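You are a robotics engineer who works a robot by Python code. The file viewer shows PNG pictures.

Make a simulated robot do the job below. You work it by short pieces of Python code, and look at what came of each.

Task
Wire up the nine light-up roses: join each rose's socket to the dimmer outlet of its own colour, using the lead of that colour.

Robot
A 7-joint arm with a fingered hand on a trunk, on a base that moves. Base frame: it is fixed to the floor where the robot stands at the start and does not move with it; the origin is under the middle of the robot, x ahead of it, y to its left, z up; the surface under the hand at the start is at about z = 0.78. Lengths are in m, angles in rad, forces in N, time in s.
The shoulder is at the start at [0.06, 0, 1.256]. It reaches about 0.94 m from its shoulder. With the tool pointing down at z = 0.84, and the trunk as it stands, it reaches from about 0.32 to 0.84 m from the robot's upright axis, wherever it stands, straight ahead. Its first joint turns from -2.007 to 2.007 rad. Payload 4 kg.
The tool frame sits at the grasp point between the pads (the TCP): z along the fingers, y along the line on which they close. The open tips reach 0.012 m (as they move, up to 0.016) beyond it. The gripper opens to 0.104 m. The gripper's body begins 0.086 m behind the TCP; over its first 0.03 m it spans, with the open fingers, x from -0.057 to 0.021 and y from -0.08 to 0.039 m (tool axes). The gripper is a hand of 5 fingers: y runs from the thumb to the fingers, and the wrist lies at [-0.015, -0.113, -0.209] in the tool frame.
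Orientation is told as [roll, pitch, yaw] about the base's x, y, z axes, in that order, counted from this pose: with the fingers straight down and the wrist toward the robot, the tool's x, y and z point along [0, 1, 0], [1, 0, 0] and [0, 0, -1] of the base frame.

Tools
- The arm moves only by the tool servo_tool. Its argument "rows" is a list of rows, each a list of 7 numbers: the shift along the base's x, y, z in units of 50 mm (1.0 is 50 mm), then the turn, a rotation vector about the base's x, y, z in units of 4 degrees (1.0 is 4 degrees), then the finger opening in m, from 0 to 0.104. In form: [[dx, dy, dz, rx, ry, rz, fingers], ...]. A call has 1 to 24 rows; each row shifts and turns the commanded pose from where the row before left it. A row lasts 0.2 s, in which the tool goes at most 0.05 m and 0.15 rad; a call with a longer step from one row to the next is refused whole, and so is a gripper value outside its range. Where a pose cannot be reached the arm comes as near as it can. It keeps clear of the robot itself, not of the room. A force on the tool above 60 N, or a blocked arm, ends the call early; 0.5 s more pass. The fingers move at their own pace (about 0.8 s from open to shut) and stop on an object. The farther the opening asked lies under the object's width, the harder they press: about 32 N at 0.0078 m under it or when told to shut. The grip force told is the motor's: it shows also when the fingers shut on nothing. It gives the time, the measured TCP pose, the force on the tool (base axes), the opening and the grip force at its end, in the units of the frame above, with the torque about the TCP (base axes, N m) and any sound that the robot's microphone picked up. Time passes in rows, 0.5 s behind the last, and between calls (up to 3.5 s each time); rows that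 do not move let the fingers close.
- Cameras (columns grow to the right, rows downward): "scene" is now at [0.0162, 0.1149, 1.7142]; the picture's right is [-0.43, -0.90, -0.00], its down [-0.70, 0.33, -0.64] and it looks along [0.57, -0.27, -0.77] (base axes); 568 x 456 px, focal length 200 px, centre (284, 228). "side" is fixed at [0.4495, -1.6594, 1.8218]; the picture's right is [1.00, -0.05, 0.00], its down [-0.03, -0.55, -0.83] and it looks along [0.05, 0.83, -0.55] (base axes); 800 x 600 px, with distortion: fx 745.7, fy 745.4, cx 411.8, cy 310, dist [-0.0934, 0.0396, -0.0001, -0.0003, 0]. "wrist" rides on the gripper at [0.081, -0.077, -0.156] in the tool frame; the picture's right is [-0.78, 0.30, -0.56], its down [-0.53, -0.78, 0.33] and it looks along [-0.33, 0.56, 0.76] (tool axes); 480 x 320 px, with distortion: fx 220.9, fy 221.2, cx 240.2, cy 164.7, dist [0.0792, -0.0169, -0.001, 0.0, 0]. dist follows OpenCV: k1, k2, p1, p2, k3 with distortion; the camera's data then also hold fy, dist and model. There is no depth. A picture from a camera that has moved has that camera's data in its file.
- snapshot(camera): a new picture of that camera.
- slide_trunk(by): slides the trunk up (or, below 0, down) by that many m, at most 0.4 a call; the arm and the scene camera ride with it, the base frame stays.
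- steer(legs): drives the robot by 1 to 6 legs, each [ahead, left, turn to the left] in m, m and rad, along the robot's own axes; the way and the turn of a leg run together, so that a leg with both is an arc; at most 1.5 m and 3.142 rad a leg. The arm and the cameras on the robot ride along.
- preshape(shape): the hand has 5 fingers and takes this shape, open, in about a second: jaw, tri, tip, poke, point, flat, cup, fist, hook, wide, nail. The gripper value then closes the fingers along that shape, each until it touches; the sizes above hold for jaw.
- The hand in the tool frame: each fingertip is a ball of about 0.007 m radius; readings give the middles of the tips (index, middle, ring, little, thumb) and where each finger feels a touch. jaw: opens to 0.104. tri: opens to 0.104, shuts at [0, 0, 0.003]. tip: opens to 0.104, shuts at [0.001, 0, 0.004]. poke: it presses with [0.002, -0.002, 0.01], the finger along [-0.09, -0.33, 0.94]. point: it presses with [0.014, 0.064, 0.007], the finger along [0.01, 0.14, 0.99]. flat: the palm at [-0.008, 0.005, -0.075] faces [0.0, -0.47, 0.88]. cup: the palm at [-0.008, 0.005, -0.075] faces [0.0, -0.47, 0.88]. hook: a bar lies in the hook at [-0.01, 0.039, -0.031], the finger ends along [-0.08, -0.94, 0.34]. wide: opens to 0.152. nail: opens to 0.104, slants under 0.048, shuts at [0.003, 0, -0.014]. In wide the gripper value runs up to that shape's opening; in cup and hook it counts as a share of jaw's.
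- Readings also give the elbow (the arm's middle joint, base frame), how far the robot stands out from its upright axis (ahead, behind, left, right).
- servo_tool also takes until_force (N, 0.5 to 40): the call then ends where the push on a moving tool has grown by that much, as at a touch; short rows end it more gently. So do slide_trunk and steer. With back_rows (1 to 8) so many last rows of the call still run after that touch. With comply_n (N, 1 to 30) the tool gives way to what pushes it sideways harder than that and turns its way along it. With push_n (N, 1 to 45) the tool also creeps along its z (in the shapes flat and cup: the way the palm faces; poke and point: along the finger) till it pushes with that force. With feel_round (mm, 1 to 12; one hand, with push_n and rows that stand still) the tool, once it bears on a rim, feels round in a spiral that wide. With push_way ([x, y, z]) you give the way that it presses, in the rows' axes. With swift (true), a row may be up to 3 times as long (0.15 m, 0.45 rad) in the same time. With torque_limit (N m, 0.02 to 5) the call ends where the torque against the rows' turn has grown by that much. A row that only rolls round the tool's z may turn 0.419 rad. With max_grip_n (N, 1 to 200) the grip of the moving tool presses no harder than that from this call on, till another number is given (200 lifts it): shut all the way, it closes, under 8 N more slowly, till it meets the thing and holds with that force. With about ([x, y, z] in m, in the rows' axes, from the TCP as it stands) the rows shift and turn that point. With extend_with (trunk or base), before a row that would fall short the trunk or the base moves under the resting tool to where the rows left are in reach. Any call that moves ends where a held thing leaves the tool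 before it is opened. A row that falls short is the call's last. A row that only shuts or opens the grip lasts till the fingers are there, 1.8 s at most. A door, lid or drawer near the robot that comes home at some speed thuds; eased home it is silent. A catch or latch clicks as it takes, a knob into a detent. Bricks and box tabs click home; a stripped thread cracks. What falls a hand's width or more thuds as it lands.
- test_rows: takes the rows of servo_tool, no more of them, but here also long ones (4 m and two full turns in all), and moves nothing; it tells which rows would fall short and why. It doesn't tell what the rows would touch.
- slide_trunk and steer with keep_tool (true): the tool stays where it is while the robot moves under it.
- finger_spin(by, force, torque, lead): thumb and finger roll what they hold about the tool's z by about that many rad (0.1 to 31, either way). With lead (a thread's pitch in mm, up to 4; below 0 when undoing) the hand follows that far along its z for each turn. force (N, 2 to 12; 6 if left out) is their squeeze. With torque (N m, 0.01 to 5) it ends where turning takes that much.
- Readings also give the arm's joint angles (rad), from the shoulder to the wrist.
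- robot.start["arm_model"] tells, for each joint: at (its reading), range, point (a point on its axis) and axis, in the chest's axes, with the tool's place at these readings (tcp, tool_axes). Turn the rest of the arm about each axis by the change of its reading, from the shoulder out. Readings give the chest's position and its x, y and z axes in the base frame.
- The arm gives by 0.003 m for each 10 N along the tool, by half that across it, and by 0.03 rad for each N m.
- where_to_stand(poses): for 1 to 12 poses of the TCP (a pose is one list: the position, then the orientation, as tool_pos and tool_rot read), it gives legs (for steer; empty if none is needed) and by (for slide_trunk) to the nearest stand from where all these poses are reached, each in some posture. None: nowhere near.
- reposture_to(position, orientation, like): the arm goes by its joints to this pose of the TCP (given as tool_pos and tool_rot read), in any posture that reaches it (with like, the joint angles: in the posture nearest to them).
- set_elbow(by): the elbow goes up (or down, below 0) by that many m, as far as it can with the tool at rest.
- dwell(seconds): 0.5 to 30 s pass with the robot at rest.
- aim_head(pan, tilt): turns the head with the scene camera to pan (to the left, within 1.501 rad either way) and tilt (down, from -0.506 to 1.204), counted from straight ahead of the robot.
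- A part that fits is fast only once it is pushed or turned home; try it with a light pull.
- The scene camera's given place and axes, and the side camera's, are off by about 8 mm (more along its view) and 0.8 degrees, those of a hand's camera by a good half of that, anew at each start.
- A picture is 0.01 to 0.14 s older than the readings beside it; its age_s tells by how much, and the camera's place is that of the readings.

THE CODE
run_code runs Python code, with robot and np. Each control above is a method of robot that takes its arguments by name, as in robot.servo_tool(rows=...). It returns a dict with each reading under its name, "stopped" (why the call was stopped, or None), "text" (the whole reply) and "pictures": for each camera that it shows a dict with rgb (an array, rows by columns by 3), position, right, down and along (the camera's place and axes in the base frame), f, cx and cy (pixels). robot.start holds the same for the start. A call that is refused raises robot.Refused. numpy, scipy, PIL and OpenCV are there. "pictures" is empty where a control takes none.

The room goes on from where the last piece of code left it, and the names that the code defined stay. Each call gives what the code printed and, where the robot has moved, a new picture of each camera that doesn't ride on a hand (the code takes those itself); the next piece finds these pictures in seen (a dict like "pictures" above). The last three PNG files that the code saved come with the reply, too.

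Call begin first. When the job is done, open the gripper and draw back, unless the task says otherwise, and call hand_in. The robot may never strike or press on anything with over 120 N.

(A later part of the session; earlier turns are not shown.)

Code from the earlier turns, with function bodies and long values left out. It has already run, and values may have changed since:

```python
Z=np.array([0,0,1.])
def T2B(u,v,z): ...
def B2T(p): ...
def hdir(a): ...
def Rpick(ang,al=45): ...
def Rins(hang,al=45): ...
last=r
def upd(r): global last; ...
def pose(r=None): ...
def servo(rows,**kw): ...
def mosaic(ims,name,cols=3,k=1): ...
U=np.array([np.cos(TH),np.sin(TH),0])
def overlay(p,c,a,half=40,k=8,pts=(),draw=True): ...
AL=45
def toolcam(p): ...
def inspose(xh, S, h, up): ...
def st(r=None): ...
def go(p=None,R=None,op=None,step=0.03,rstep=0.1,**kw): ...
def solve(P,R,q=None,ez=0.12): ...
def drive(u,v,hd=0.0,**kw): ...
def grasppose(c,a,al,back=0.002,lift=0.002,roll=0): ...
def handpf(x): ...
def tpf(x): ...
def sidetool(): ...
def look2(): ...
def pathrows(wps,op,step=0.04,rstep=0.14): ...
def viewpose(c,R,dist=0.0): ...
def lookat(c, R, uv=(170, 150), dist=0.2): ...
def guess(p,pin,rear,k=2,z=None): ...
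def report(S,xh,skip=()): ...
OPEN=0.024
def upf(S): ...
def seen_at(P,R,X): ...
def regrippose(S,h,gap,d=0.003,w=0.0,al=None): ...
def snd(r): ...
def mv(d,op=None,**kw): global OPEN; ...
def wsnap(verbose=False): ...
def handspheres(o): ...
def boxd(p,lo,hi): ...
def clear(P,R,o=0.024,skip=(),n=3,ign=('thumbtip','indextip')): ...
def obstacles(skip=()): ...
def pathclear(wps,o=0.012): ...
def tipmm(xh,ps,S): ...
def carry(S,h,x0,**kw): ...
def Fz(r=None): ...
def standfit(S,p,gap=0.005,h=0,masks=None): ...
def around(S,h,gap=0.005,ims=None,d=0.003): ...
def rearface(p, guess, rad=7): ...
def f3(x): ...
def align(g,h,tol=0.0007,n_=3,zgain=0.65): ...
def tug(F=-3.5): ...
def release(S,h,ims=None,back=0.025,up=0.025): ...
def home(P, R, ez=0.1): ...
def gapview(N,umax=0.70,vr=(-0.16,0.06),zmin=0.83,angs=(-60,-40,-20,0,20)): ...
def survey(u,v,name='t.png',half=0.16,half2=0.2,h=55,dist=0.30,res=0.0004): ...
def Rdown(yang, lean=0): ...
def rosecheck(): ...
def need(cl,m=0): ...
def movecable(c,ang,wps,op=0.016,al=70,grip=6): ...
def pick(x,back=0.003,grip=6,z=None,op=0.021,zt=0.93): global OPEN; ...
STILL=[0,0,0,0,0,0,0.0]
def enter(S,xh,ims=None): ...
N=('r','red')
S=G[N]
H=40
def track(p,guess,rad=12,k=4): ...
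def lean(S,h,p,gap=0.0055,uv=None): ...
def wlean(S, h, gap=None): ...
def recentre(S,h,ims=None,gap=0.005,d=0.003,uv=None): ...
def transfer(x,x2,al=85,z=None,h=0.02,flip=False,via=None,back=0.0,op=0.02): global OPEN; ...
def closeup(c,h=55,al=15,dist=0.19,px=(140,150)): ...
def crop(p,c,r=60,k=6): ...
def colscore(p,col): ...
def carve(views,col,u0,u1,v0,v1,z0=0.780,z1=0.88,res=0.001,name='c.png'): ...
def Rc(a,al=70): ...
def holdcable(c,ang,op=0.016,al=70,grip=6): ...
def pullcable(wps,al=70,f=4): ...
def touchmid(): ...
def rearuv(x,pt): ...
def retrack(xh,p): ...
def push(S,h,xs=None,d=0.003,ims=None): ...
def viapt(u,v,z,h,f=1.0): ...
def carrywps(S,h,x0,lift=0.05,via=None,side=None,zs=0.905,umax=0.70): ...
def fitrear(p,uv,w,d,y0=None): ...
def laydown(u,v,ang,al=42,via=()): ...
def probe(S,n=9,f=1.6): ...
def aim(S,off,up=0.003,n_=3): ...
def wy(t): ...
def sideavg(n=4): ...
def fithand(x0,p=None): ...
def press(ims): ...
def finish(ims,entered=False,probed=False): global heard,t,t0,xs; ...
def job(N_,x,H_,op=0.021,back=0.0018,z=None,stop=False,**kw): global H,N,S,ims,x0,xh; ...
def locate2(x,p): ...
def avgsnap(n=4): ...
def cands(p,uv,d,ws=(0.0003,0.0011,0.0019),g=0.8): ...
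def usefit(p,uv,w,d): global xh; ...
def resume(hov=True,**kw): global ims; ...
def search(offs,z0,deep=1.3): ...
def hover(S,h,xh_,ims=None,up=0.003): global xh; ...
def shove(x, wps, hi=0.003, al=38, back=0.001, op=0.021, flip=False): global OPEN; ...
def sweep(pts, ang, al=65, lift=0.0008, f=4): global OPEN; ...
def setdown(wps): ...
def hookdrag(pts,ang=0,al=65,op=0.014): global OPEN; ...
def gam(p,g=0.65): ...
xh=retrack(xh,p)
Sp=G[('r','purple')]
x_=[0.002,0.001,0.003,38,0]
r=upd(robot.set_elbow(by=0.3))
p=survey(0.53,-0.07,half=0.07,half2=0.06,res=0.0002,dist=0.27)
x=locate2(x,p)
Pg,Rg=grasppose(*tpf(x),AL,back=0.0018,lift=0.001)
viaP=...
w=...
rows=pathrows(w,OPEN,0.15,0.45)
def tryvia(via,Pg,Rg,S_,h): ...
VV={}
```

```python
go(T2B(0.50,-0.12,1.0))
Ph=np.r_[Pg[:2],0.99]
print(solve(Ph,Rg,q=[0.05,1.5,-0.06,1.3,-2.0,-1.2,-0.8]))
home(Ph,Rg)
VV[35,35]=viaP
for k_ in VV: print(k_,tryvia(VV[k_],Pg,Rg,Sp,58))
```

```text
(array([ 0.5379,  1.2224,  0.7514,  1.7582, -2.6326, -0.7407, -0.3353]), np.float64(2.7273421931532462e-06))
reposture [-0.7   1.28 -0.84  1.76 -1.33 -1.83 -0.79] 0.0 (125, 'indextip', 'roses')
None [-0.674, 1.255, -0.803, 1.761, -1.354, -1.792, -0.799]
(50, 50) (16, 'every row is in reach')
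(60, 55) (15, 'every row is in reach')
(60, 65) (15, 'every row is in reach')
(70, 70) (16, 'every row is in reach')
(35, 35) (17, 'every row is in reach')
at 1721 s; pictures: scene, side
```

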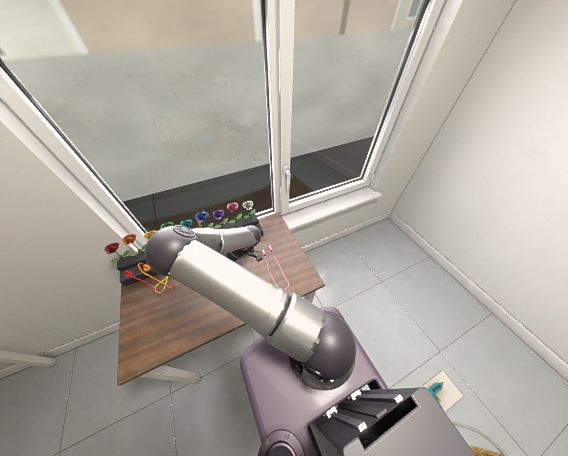

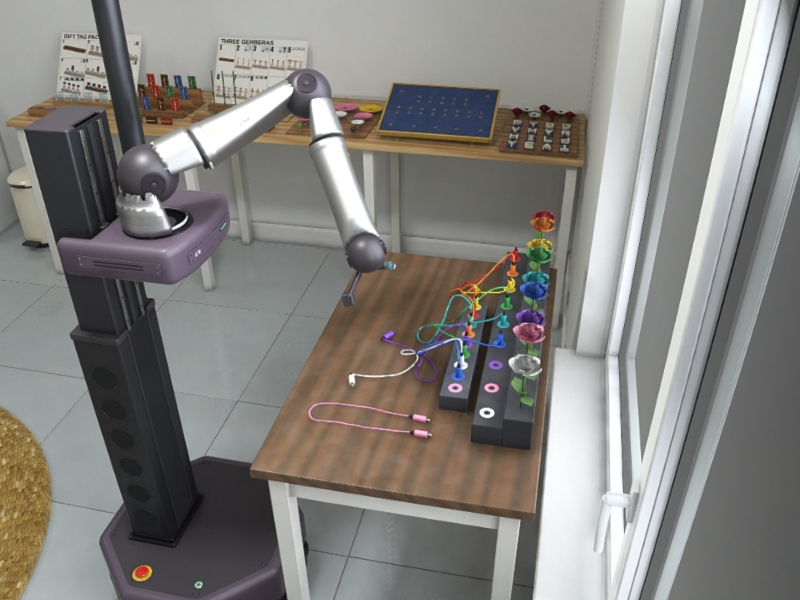

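```python
for k_,s_ in handspheres(0.021).items():
    c_=B2T(Pg+Rg@np.array(s_[:3])); print(k_,c_.round(3),s_[3],'bottom %.0f mm'%((c_[2]-s_[3]-0.78)*1e3))
```

```text
thumbtip [ 0.508 -0.076  0.789] 0.007 bottom 2 mm
thumbIP [ 0.506 -0.095  0.801] 0.009 bottom 12 mm
thumbMCP [ 0.505 -0.118  0.814] 0.011 bottom 23 mm
thumb3 [ 0.489 -0.135  0.831] 0.016 bottom 35 mm
thumb4 [ 0.475 -0.155  0.848] 0.02 bottom 48 mm
indextip [ 0.478 -0.058  0.788] 0.007 bottom 1 mm
indexDIP [ 0.463 -0.062  0.796] 0.008 bottom 8 mm
indexPIP [ 0.445 -0.068  0.806] 0.009 bottom 17 mm
indexMCP [ 0.434 -0.107  0.824] 0.012 bottom 32 mm
mid [ 0.454 -0.067  0.817] 0.009 bottom 28 mm
ring [ 0.462 -0.065  0.835] 0.009 bottom 46 mm
little [ 0.471 -0.068  0.856] 0.009 bottom 67 mm
midtip [ 0.481 -0.095  0.821] 0.009 bottom 32 mm
littletip [ 0.486 -0.087  0.852] 0.009 bottom 63 mm
palm1 [ 0.47  -0.115  0.875] 0.018 bottom 77 mm
palm2 [ 0.451 -0.136  0.845] 0.022 bottom 43 mm
palm3 [ 0.475 -0.164  0.871] 0.032 bottom 59 mm
palm4 [ 0.488 -0.201  0.889] 0.035 bottom 74 mm
wrist [ 0.504 -0.267  0.923] 0.042 bottom 101 mm
camera [ 0.469 -0.269  0.821] 0.02 bottom 21 mm
stalk [ 0.478 -0.256  0.852] 0.01 bottom 62 mm
at 1721 s; pictures: none, as the robot has not moved
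```

```python
job(('r','purple'),x,58,op=0.020,via=viaP,zs=0.935,umax=0.745)
```

```text
clearance (7, 'indextip', 'rosefront')
clearance (8, 'indexDIP', 'table')
clearance (28, 'indexDIP', 'table')
STOPPED: stopped in row 11: the force on the tool changed by as much as was asked; the commanded pose now lies on the row's line, as far along as the tool got
t 1727.7 uvz [ 0.4885 -0.0706  0.7898] F [-0.3  0.5  1. ] op 0.0194 grip 0.1 tips [[0.0, 0.017, 0.0043], [0.0002, -0.0184, 0.0033]] touch [[0.0025, 0.0188, 0.0136], None, None, None, None] 
t 1728.6 uvz [ 0.4887 -0.0703  0.7903] F [-0.2  0.2  0.7] op 0.0063 grip 4.2 tips [[0.001, 0.0091, 0.0037], [0.0001, -0.0132, 0.0023]] touch [[0.002, 0.0074, 0.0072], None, None, None, [0.0012, -0.0089, 0.0041]] 
at the pick w,y,d [ 0.0009 -0.002   0.004 ]
clearance (15, 'indexDIP', 'table')
t 1738.9 uvz [ 0.7436 -0.2196  0.8779] F [1.2 1.2 0.3] op 0.0059 grip 3.2 tips [[0.001, 0.0091, 0.0037], [-0.0002, -0.014, 0.0042]] touch [[0.0014, 0.0035, 0.0036], None, None, None, [0.0012, -0.0077, 0.0041]] 
in hand [ 0.0012 -0.0024  0.004  32.6537  0.0552] 25.5 touch mid -0.0021000000000000003
   tracked: y -2.6 mm (touch mid -2.5), angle 32.2, match 0.98
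   hover 0 rings; tip w,y,z [-0.5 -2.4  1.4] readings [-0.8 -1.7  1.1]
   tracked: y -2.6 mm (touch mid -2.0), angle 32.2, match 0.98
   hover 0 rings; tip w,y,z [-1.5 -0.3  4.1] readings [-1.3  0.1  4.2]
t 1741.1 uvz [ 0.7641 -0.1927  0.864 ] F [-0.4 -0.7 -0.9] op 0.0059 grip 3.4 tips [[0.001, 0.0091, 0.0037], [-0.0002, -0.014, 0.0042]] touch [[0.001, 0.004, 0.0029], None, None, None, [0.0009, -0.008, 0.0038]] 
   probe: stopped True tip [-1.  -1.3 -0.6] readings [-1.1 -1.1  0.1] F -0.7
   tracked: y -2.6 mm (touch mid -2.1), angle 26.9, match 0.91
Traceback (most recent call last):
  File "code177", line 1, in <module>
    job(('r','purple'),x,58,op=0.020,via=viaP,zs=0.935,umax=0.745)
    ~~~^^^^^^^^^^^^^^^^^^^^^^^^^^^^^^^^^^^^^^^^^^^^^^^^^^^^^^^^^^^
  File "code136", line 40, in job
    if not stop: finish(ims)
                 ~~~~~~^^^^^
  File "code136", line 22, in finish
    ims.append(overlay(toolcam(p),*handpf(xh),28,7,pts=[vp[1].T@(S-vp[0])])); ims.append(crop(sideavg(),S+Z*0.004-U*0.003,14,14)); raise Halt('on the rim?')
                                                                                                                                   ^^^^^^^^^^^^^^^^^^^^^^^^^
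Halt: on the rim?
at 1743 s; pictures: scene, side, m.png
```

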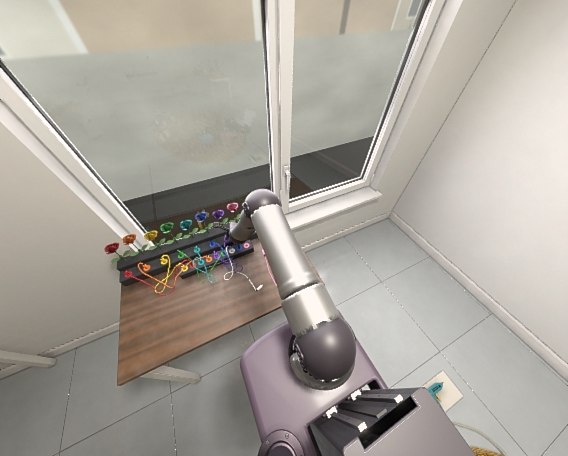

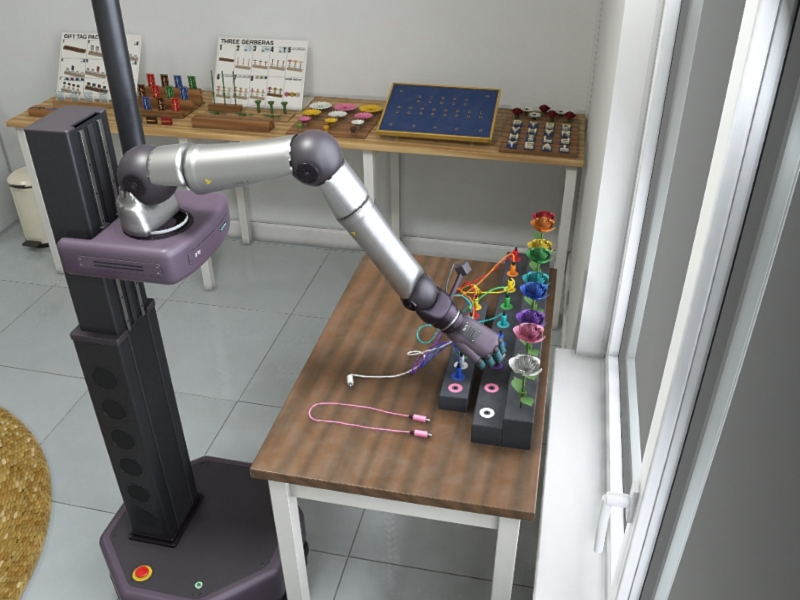

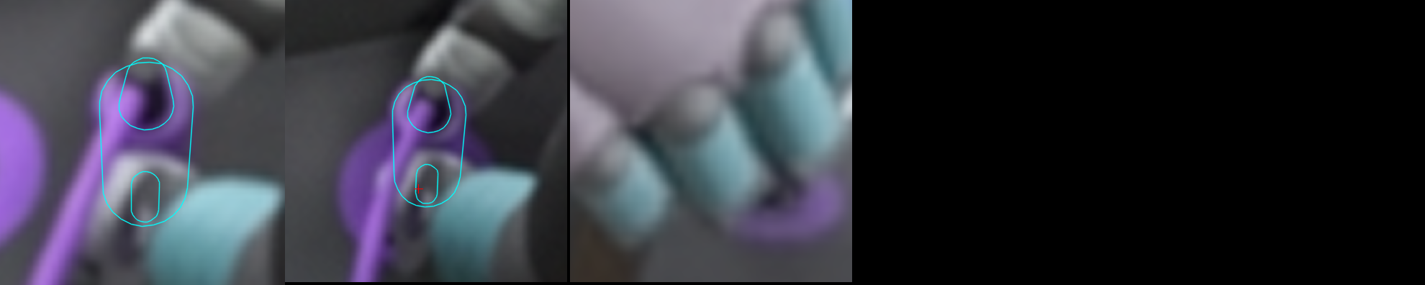

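```python
print(N,S,H,xh,pose())
```

```text
('r', 'purple') [ 0.692  -0.3745  0.8307] 58 [ 0.0012 -0.0026  0.004  32.1994  0.0552] (array([ 0.69  , -0.3796,  0.8599]), array([[ 0.6186,  0.6808,  0.3923],
       [ 0.5734, -0.7325,  0.3669],
       [ 0.5371, -0.002 , -0.8435]]))
at 1743 s; pictures: none, as the robot has not moved
```

```python
ims=[]
try:
    t,wl=press(ims)
    print(t,wl)
finally:
    ims.append(crop(sideavg(),S+Z*0.004-U*0.003,14,14))
    mosaic(ims,'m.png',5,k=0.9)
```

```text
tracked: y -2.0 mm (touch mid -1.4), angle 33.6, match 0.93
   2.4 N: tip [-1.2  1.  -2.8] rear off axis, off pinch, pinch y, gap [-1.7  0.9  3.7 10.2]
   tracked: y -1.4 mm (touch mid -2.3), angle 36.2, match 0.93
   4.6 N: tip [-1.3  0.2 -4.3] rear off axis, off pinch, pinch y, gap [-1.3  1.5  2.9  8. ]
[-1.3  0.2 -4.3] [-1.3  1.5  2.9  8. ]
at 1747 s; pictures: scene, side, m.png
```

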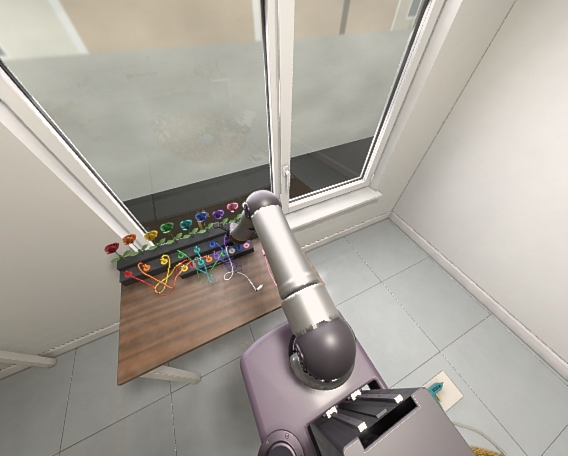

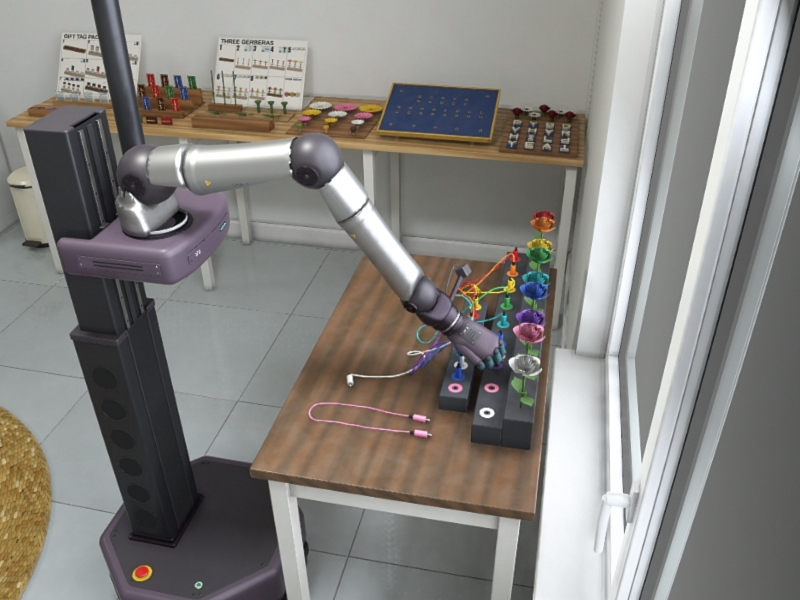

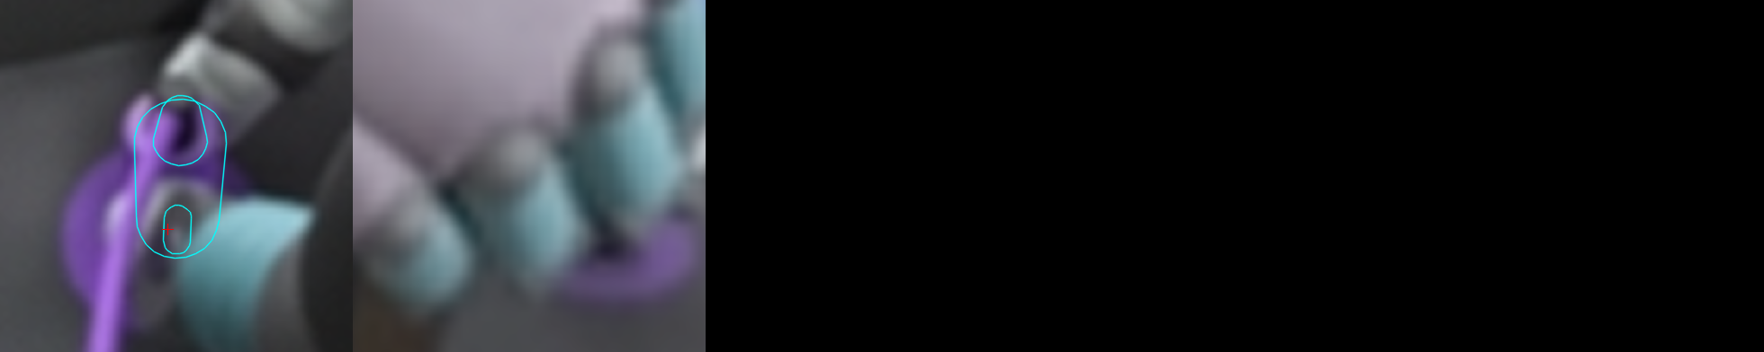

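```python
ims=[]
try:
    servo([STILL]*8,push_n=7,push_way=[0,0,-1],max_grip_n=9)
    p,vp,n=wsnap(); t=wy(tipmm(xh,vp,S)); x_=retrack(xh,p); wl=np.round(np.array(wlean(S,H)[:4])*1e3,1); print('   %.1f N: tip'%Fz(),t,wl, last.get('touch'))
    ims.append(overlay(toolcam(p),*handpf(xh),28,7,pts=[vp[1].T@(S-vp[0])]))
finally:
    ims.append(crop(sideavg(),S+Z*0.004-U*0.003,14,14))
    mosaic(ims,'m.png',3,k=1.0)
```

```text
tracked: y -0.7 mm (touch mid -2.3), angle 36.3, match 0.94
   6.5 N: tip [-1.4  0.8 -4.3] [-1.7  1.1  3.4 10.1] [[0.002, 0.0037, 0.0048], None, None, None, [0.002, -0.0082, 0.0038]]
at 1749 s; pictures: scene, side, m.png
```

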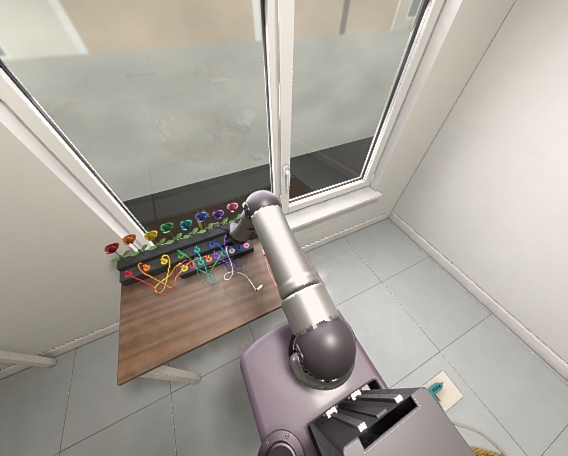

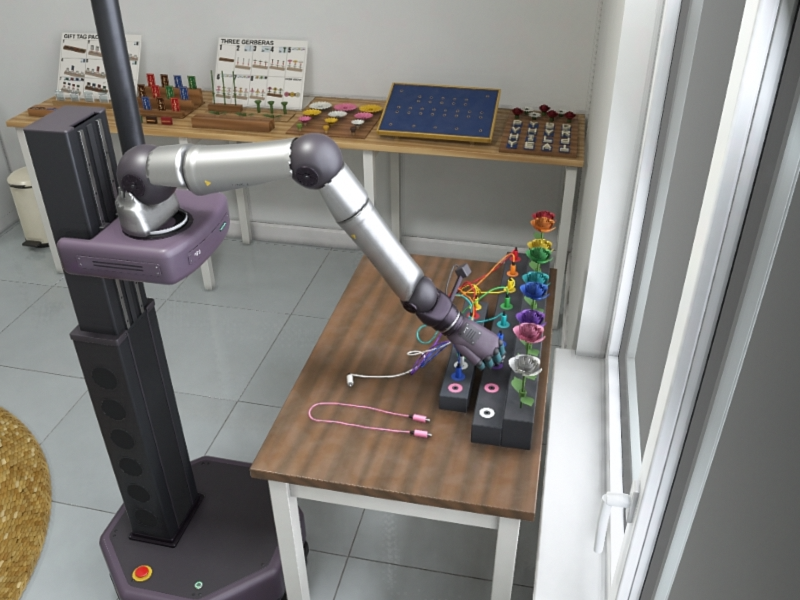

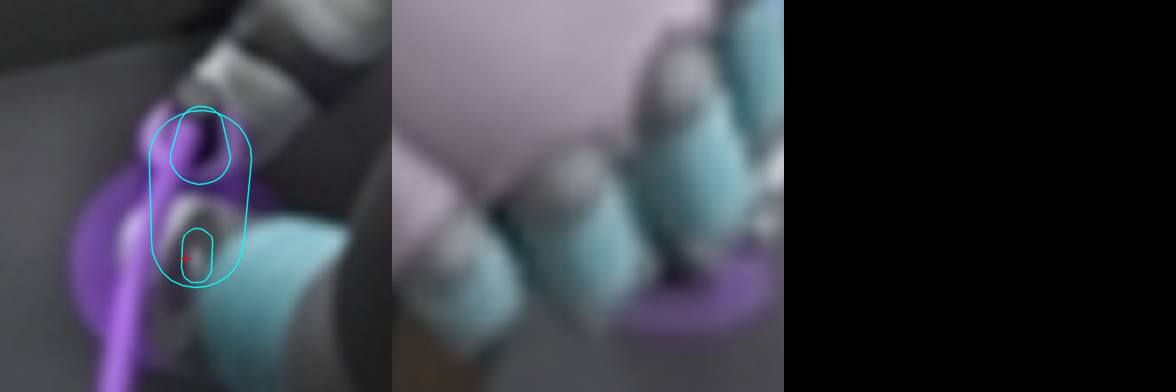

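```python
mv(Z*0.003); print(Fz()); p1=avgsnap(); print(retrack(xh,p1))
mv(Z*0.007); print(Fz()); st()
p=avgsnap(); x_=retrack(xh,p); print(x_, last.get('touch'))
pp,vp,n=wsnap(); print(n, wy(tipmm(x_,vp,S)), wy(tipmm(x_,pose(),S)))
def g_(p,g=0.7):
    pg=dict(p); pg['rgb']=(255*(p['rgb']/255.)**g).astype(np.uint8); return pg
ims=[overlay(g_(p1),*handpf(x_),24,10,draw=False),overlay(g_(p),*handpf(x_),24,10,pts=[vp[1].T@(S-vp[0])]),overlay(g_(p),*handpf(x_),24,10,draw=False),crop(sideavg(),S+Z*0.01-U*0.003,20,12)]
mosaic(ims,'m.png',4,k=0.9)
```

```text
3.1
   tracked: y -1.1 mm (touch mid -2.4), angle 34.2, match 0.95
[ 0.0012 -0.0011  0.004  34.1732  0.0552]
-0.7
t 1750.1 uvz [ 0.7622 -0.192   0.8601] F [ 0.3 -0.3 -0.7] op 0.0029 grip 4.4 tips [[0.0007, 0.0074, 0.0045], [-0.0014, -0.0137, 0.0039]] touch [[0.0019, 0.0041, 0.0046], None, None, None, [0.0011, -0.0082, 0.0049]] 
   tracked: y -2.8 mm (touch mid -2.1), angle 31.7, match 0.91
[ 0.0012 -0.0028  0.004  31.7462  0.0552] [[0.0019, 0.0041, 0.0046], None, None, None, [0.0011, -0.0082, 0.0049]]
0 [-1.1 -1.8  1.5] [-1.3 -2.1  0.3]
at 1750 s; pictures: scene, side, m.png
```

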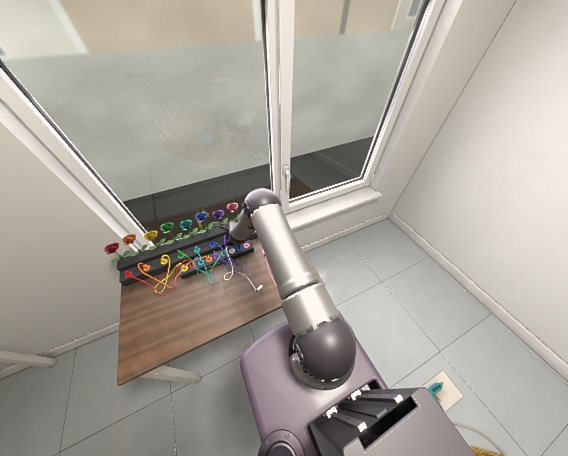

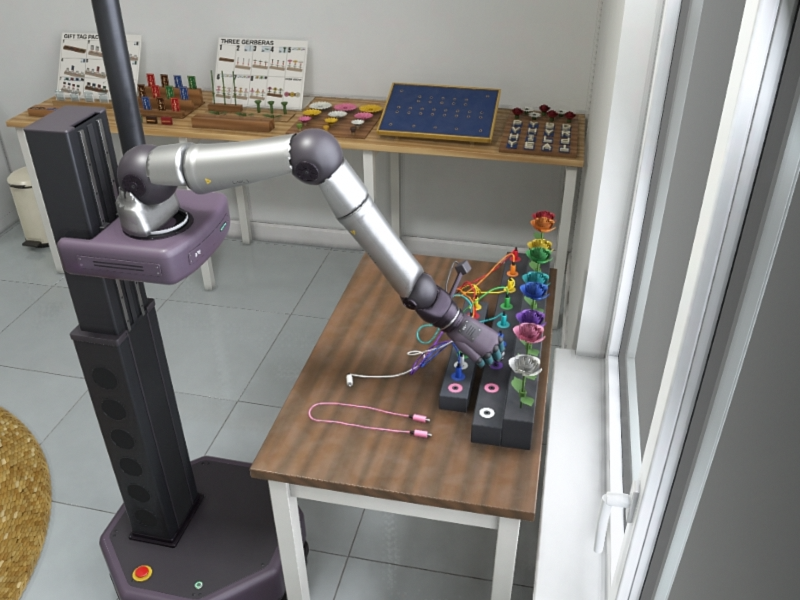

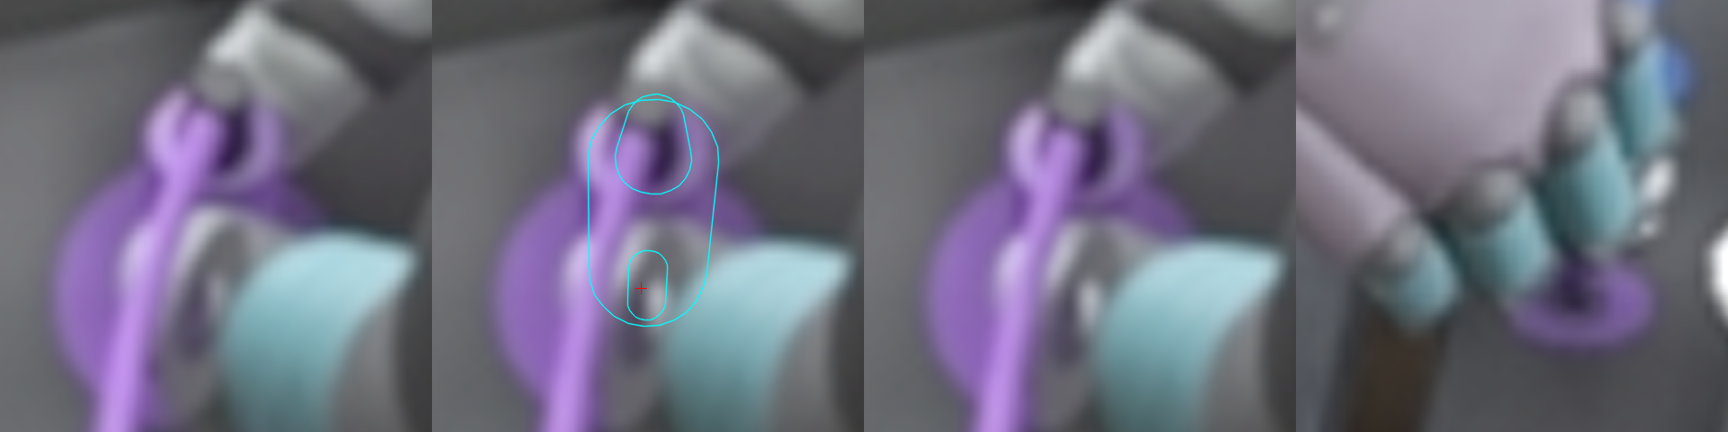

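```python
Pkeep=pose()
mv(Z*0.010); mv(-hdir(H)*0.022); st()
p=avgsnap(); x_=retrack(xh,p); print(x_, last.get('touch'))
pp,vp,n=wsnap(True); print(n, wy(tipmm(x_,vp,S)), wy(tipmm(x_,pose(),S)))
ring=[vp[1].T@(S+0.012*hdir(a_)-vp[0]) for a_ in range(0,360,30)]+[vp[1].T@(S-vp[0])]
sv=sideavg()
ims=[overlay(g_(p),*handpf(x_),45,6,pts=ring),overlay(g_(p),*handpf(x_),22,12),overlay(g_(p),*handpf(x_),22,12,draw=False),crop(sv,S+Z*0.015-U*0.01,20,13)]
mosaic(ims,'m.png',4,k=0.85)
```

```text
t 1752.5 uvz [ 0.7519 -0.211   0.8708] F [ 0.   1.1 -0.3] op 0.0019 grip 3.5 tips [[0.0007, 0.0074, 0.0045], [-0.0006, -0.014, 0.0025]] touch [[0.0022, 0.0037, 0.0049], None, None, None, [0.0007, -0.0083, 0.0047]] 
   tracked: y -3.2 mm (touch mid -2.3), angle 35.0, match 0.96
[ 0.0012 -0.0032  0.004  34.9507  0.0552] [[0.0022, 0.0037, 0.0049], None, None, None, [0.0007, -0.0083, 0.0047]]
0 [-24.8  -1.   11.1] [-24.5  -1.2  11. ]
at 1753 s; pictures: scene, side, m.png
```

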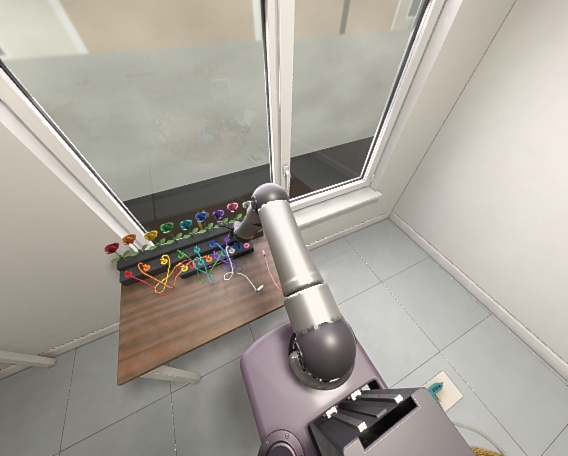

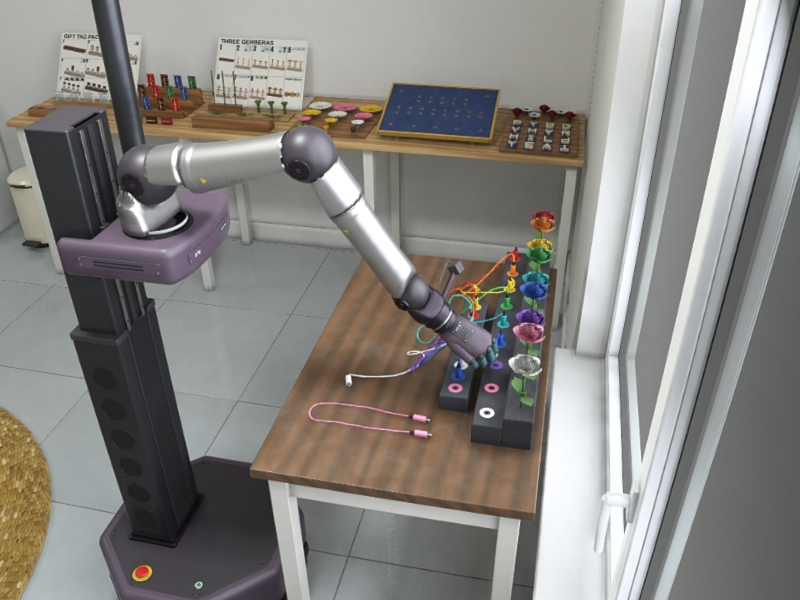

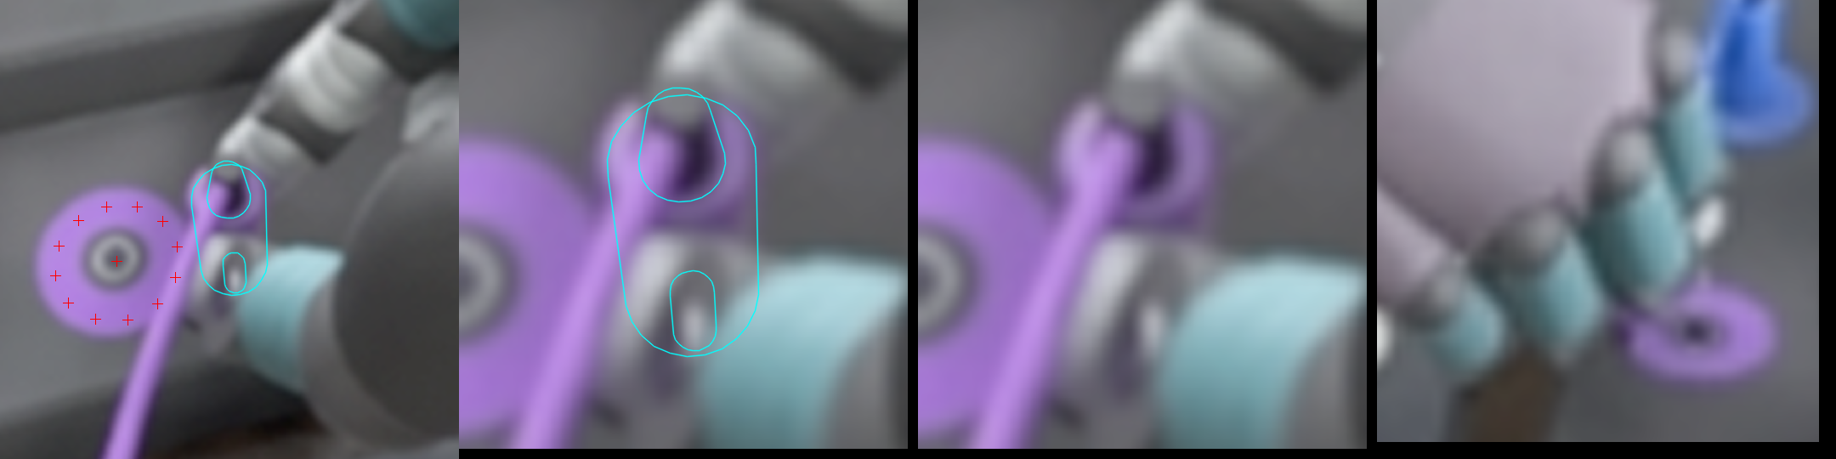

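```python
uv0=rearuv(x_,p)+[-0.6,0.0]
cands(p,uv0,0.004,ws=(0.0012,0.0020,0.0028),g=0.7)
```

```text
[ 0.0012 -0.0034  0.004  38.0419  0.    ]
[ 0.002  -0.0034  0.004  33.0486  0.    ]
[ 0.0028 -0.0034  0.004  28.1238  0.    ]
at 1753 s; pictures: m.png
```

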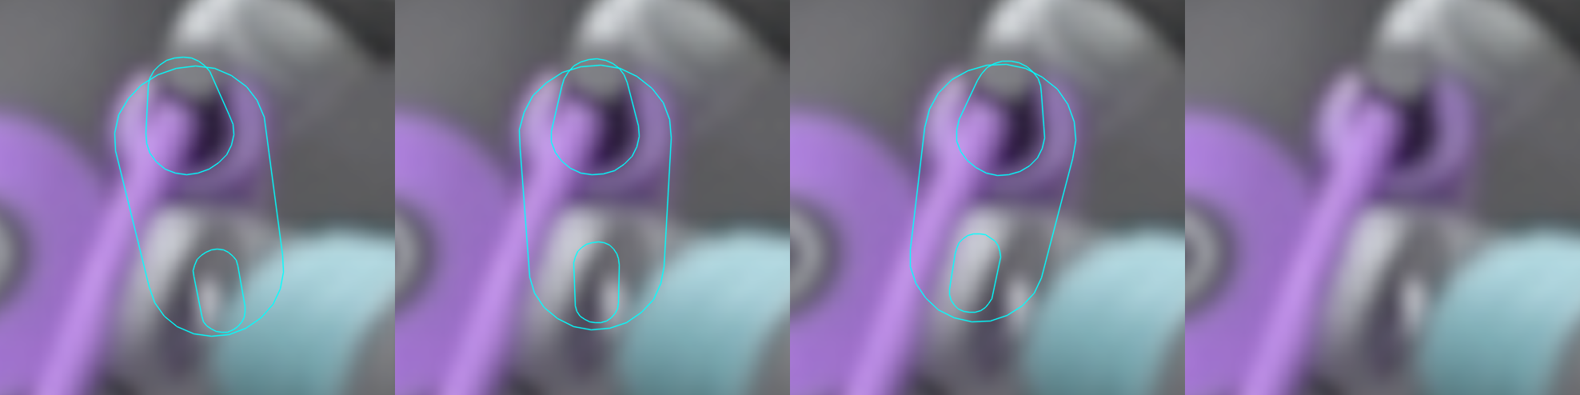

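```python
usefit(p,uv0,0.0021,0.004)
ims=[]
hover(S,H,xh)
stp,t0,p,vp=probe(S,9,f=1.8); print(stp,wy(t0))
ims.append(overlay(g_(toolcam(p)),*handpf(xh),28,8,pts=[vp[1].T@(S-vp[0])])); ims.append(crop(sideavg(),S+Z*0.004-U*0.003,14,16)); mosaic(ims,'m.png',2)
```

```text
using [ 0.0021 -0.0034  0.004  32.4301  0.    ] -0.0023
   tracked: y -3.6 mm (touch mid -1.9), angle 32.0, match 0.98
   hover 0 rings; tip w,y,z [-0.3 -0.1  3.8] readings [-0.4 -0.3  4.2]
t 1753.9 uvz [ 0.7644 -0.1932  0.864 ] F [-0.3  0.7 -0.7] op 0.0019 grip 3.8 tips [[0.0007, 0.0074, 0.0045], [-0.0006, -0.014, 0.0025]] touch [[0.0016, 0.0043, 0.0052], None, None, None, [0.0008, -0.0081, 0.0051]] 
   probe: stopped True tip [-0.9 -1.3 -0.5] readings [-0.8 -1.3 -0.8] F 1.2
   tracked: y -3.3 mm (touch mid -2.7), angle 31.2, match 0.96
True [-1.6 -0.1 -0.5]
at 1756 s; pictures: scene, side, m.png
```

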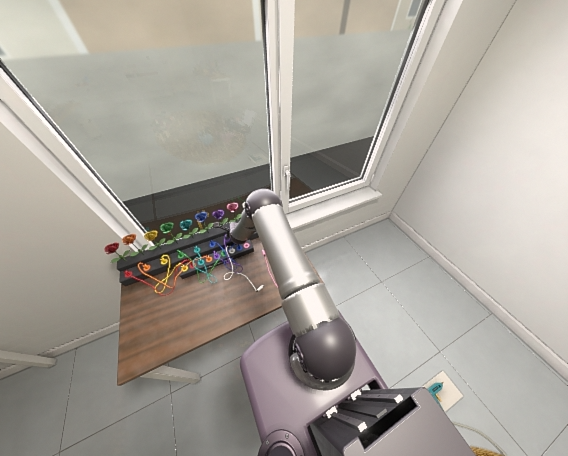

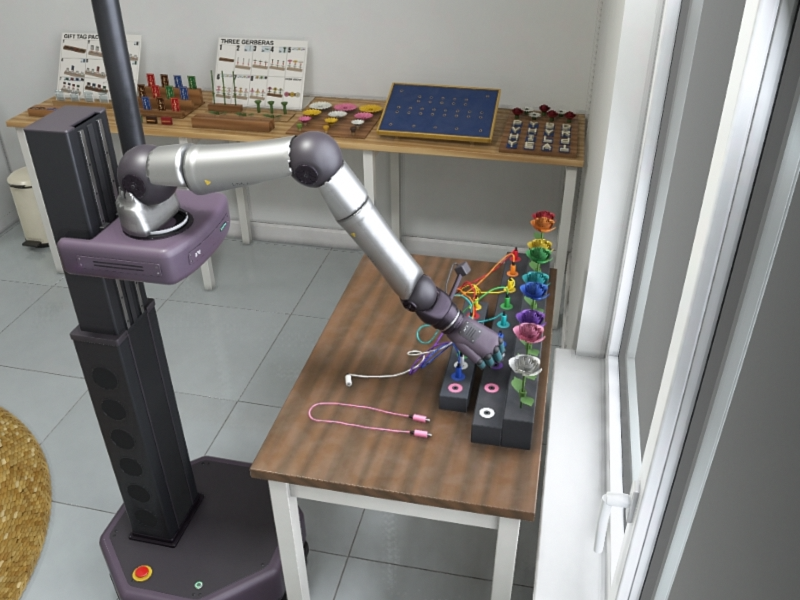

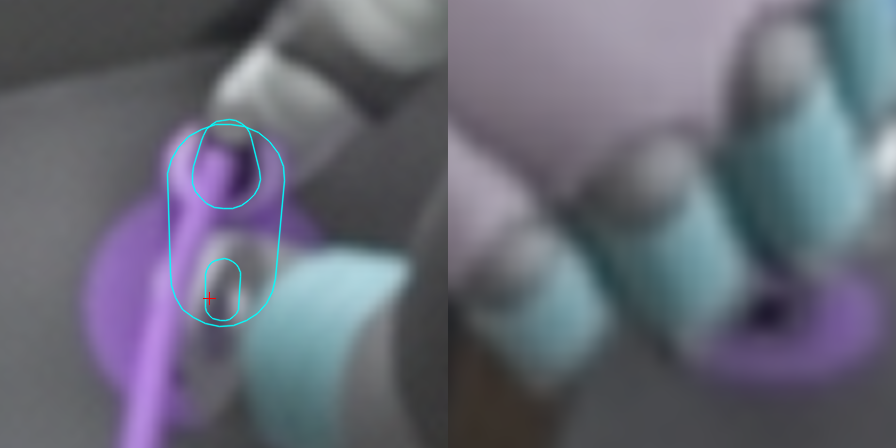

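```python
mv(Z*0.008); xh=retrack(xh,avgsnap())
aim(S,hdir(H)*-0.009,up=0.006,n_=3)
stp,t,p,vp=probe(S,12); print(stp,wy(t),wy(tipmm(xh,pose(),S)))
mv(Z*0.005); xh=retrack(xh,avgsnap())
```

```text
tracked: y -3.4 mm (touch mid -2.3), angle 32.4, match 0.97
   probe: stopped True tip [-5.3 -6.1  1.1] readings [-5.2 -6.2  1.1] F 0.5
   tracked: y -2.9 mm (touch mid -2.1), angle 32.1, match 0.95
True [-8.  -1.3  1.1] [-8.  -1.1  1.1]
   tracked: y -2.9 mm (touch mid -2.1), angle 32.1, match 0.96
at 1763 s; pictures: scene, side
```

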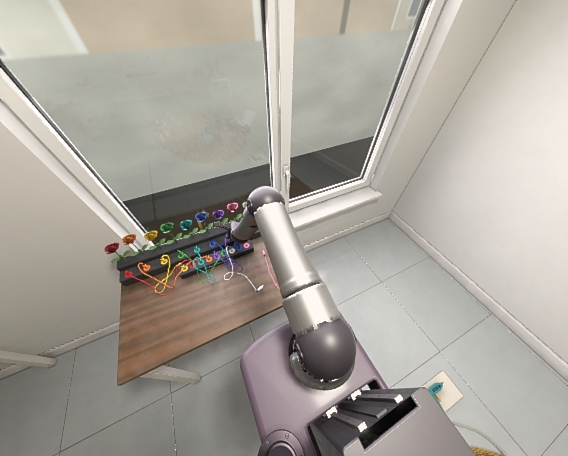

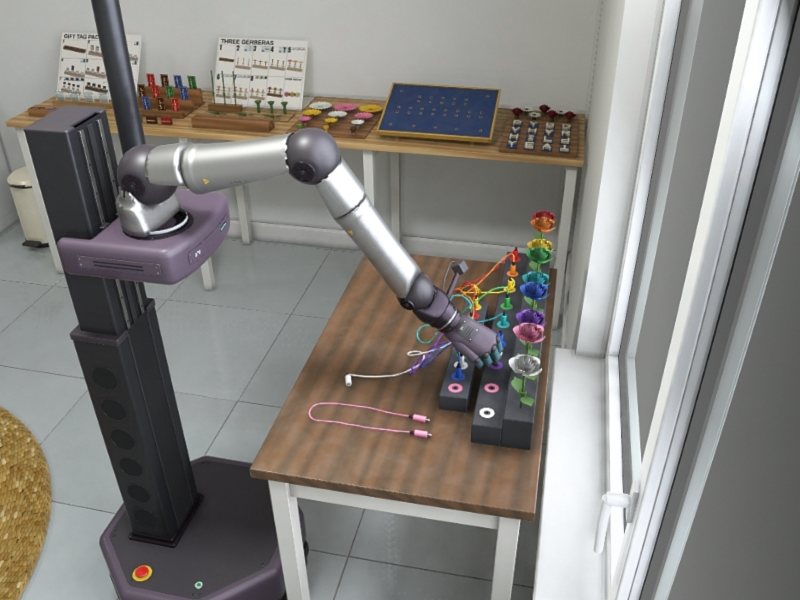

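```python
p=avgsnap(); x_=retrack(xh,p); usefit(p,rearuv(x_,p),0.0017,0.0056)
resume()
```

```text
tracked: y -2.9 mm (touch mid -2.1), angle 32.1, match 0.96
using [ 0.0017 -0.0022  0.0056 36.8705  0.    ] -0.0021000000000000003
   tracked: y -2.2 mm (touch mid -1.8), angle 36.9, match 0.97
   hover 0 rings; tip w,y,z [ 0.8 -0.2  2.6] readings [ 1.5 -0.4  2.5]
   tracked: y -2.2 mm (touch mid -2.1), angle 36.9, match 0.97
   hover 0 rings; tip w,y,z [ 1.1 -0.1  2.5] readings [ 1.8 -0.3  2.4]
   tracked: y -2.2 mm (touch mid -1.7), angle 36.9, match 0.97
   hover 0 rings; tip w,y,z [-1.8 -1.1  3.1] readings [-2.1 -0.6  3.4]
   tracked: y -2.2 mm (touch mid -1.9), angle 36.9, match 0.97
   hover 0 rings; tip w,y,z [-1.6  0.1  1.8] readings [-1.   0.5  1.9]
t 1766.1 uvz [ 0.7641 -0.1929  0.863 ] F [-0.6 -0.1 -0.8] op 0.0022 grip 4.2 tips [[0.0007, 0.0074, 0.0045], [-0.0007, -0.0132, 0.0024]] touch [[0.0021, 0.0039, 0.0047], None, None, None, [0.0002, -0.0076, 0.0054]] 
   probe: stopped True tip [-1.2 -1.8 -1.9] readings [-0.9 -2.3 -2.1] F -1.0
   tracked: y -2.3 mm (touch mid -1.8), angle 39.9, match 0.93
   tracked: y -1.3 mm (touch mid -1.9), angle 54.9, match 0.88
   2.7 N: tip [-2.7  1.5 -4.1] rear off axis, off pinch, pinch y, gap [-1.7  2.7  3.8 10.3]
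Traceback (most recent call last):
  File "code188", line 2, in <module>
    resume()
    ~~~~~~^^
  File "code139", line 9, in resume
    finish(ims,**kw)
    ~~~~~~^^^^^^^^^^
  File "code136", line 24, in finish
    if not (t[2]<-4.5 and abs(wl[0])<3.2): raise Halt('entry unsure')
                                           ^^^^^^^^^^^^^^^^^^^^^^^^^^
Halt: entry unsure
at 1770 s; pictures: scene, side, m.png
```

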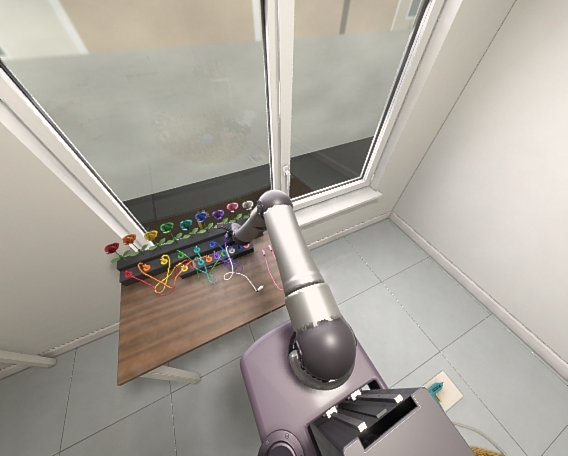

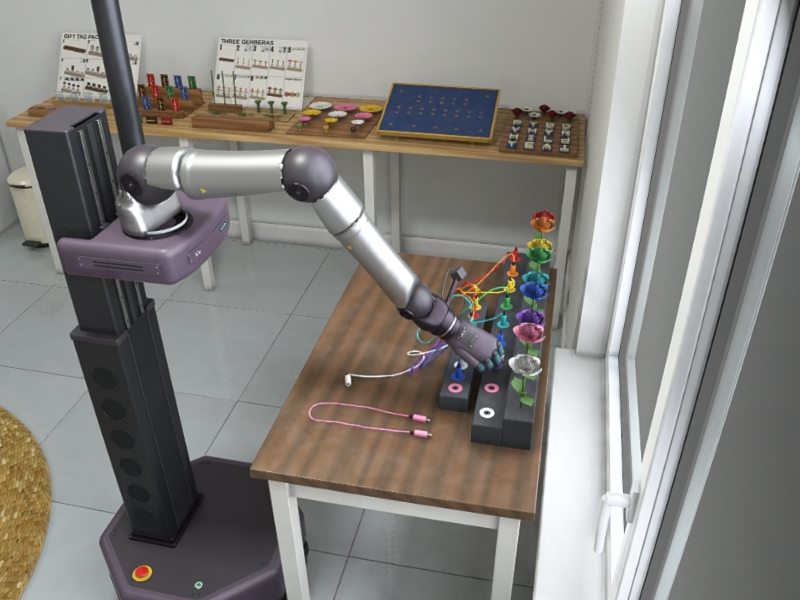

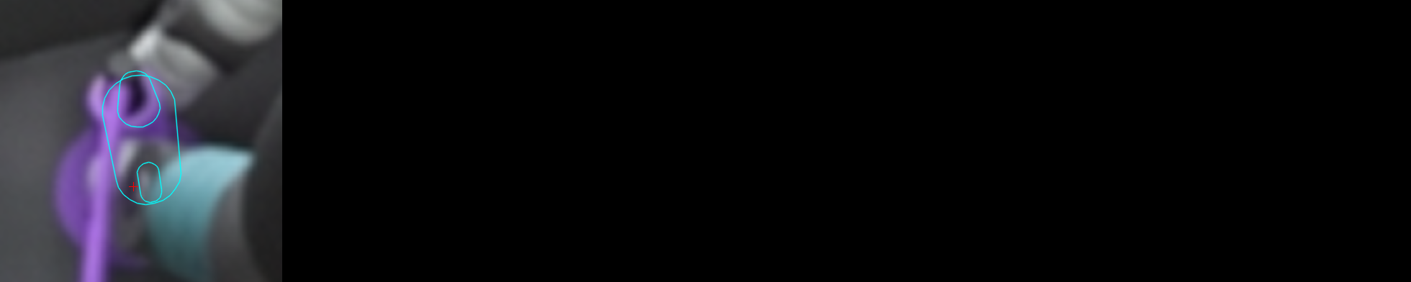

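```python
st(); p=avgsnap(); x_=retrack(xh,p); pp,vp,n=wsnap()
ims=[overlay(g_(p),*handpf(x_),26,10,pts=[vp[1].T@(S-vp[0]),vp[1].T@(S+Z*0.033-vp[0])]),overlay(g_(p),*handpf(x_),26,10,draw=False),crop(sideavg(),S+Z*0.008-U*0.003,16,16)]
mosaic(ims,'m.png',3)
```

```text
t 1769.8 uvz [ 0.764  -0.1952  0.8569] F [-0.8 -0.2  2.7] op 0.0001 grip 5.9 tips [[0.002, 0.0078, 0.0046], [-0.0004, -0.0129, 0.0044]] touch [[0.0034, 0.0039, 0.0067], None, None, None, [0.0017, -0.0078, 0.0052]] 
   tracked: y -1.3 mm (touch mid -1.9), angle 54.9, match 0.88
at 1770 s; pictures: m.png
```

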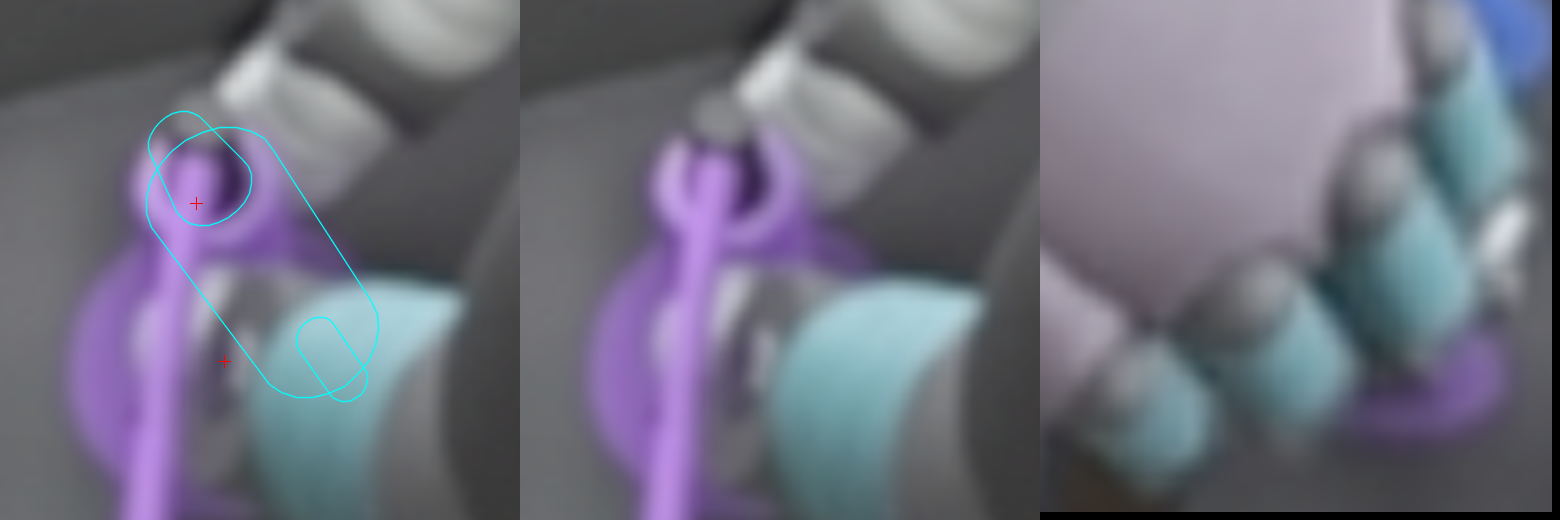

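```python
mv(hdir(H)*0.0012-hdir(H-90)*0.001); st()
servo([STILL]*8,push_n=6.0,push_way=[0,0,-1],max_grip_n=8); st()
p,vp,n=wsnap(); t=wy(tipmm(xh,vp,S)); x_=retrack(xh,p); wl=np.round(np.array(wlean(S,H)[:4])*1e3,1); print('   %.1f N: tip'%Fz(),t,wl)
p=avgsnap()
ims=[overlay(g_(p),*handpf(x_),26,10,pts=[vp[1].T@(S-vp[0]),vp[1].T@(S+Z*0.033-vp[0])],draw=False),crop(sideavg(),S+Z*0.008-U*0.003,16,16)]
mosaic(ims,'m.png',3)
```

```text
t 1770.3 uvz [ 0.7632 -0.193   0.8575] F [-1.3 -1.   4.9] op 0.0001 grip 6.3 tips [[0.002, 0.0078, 0.0046], [-0.0004, -0.0129, 0.0044]] touch [[0.003, 0.0041, 0.0062], None, None, None, [0.0014, -0.0079, 0.0047]] 
t 1772.0 uvz [ 0.7629 -0.1927  0.8546] F [-1.  -0.5  4.5] op 0.0015 grip 8.1 tips [[0.0029, 0.0079, 0.0057], [-0.0004, -0.0129, 0.0044]] touch [[0.0032, 0.0042, 0.0053], None, None, None, [0.0018, -0.0082, 0.0055]] 
   tracked: y -1.8 mm (touch mid -2.0), angle 62.5, match 0.72
   4.5 N: tip [-0.5 -0.  -5.8] [2.6 4.8 2.2 3.4]
at 1772 s; pictures: scene, side, m.png
```

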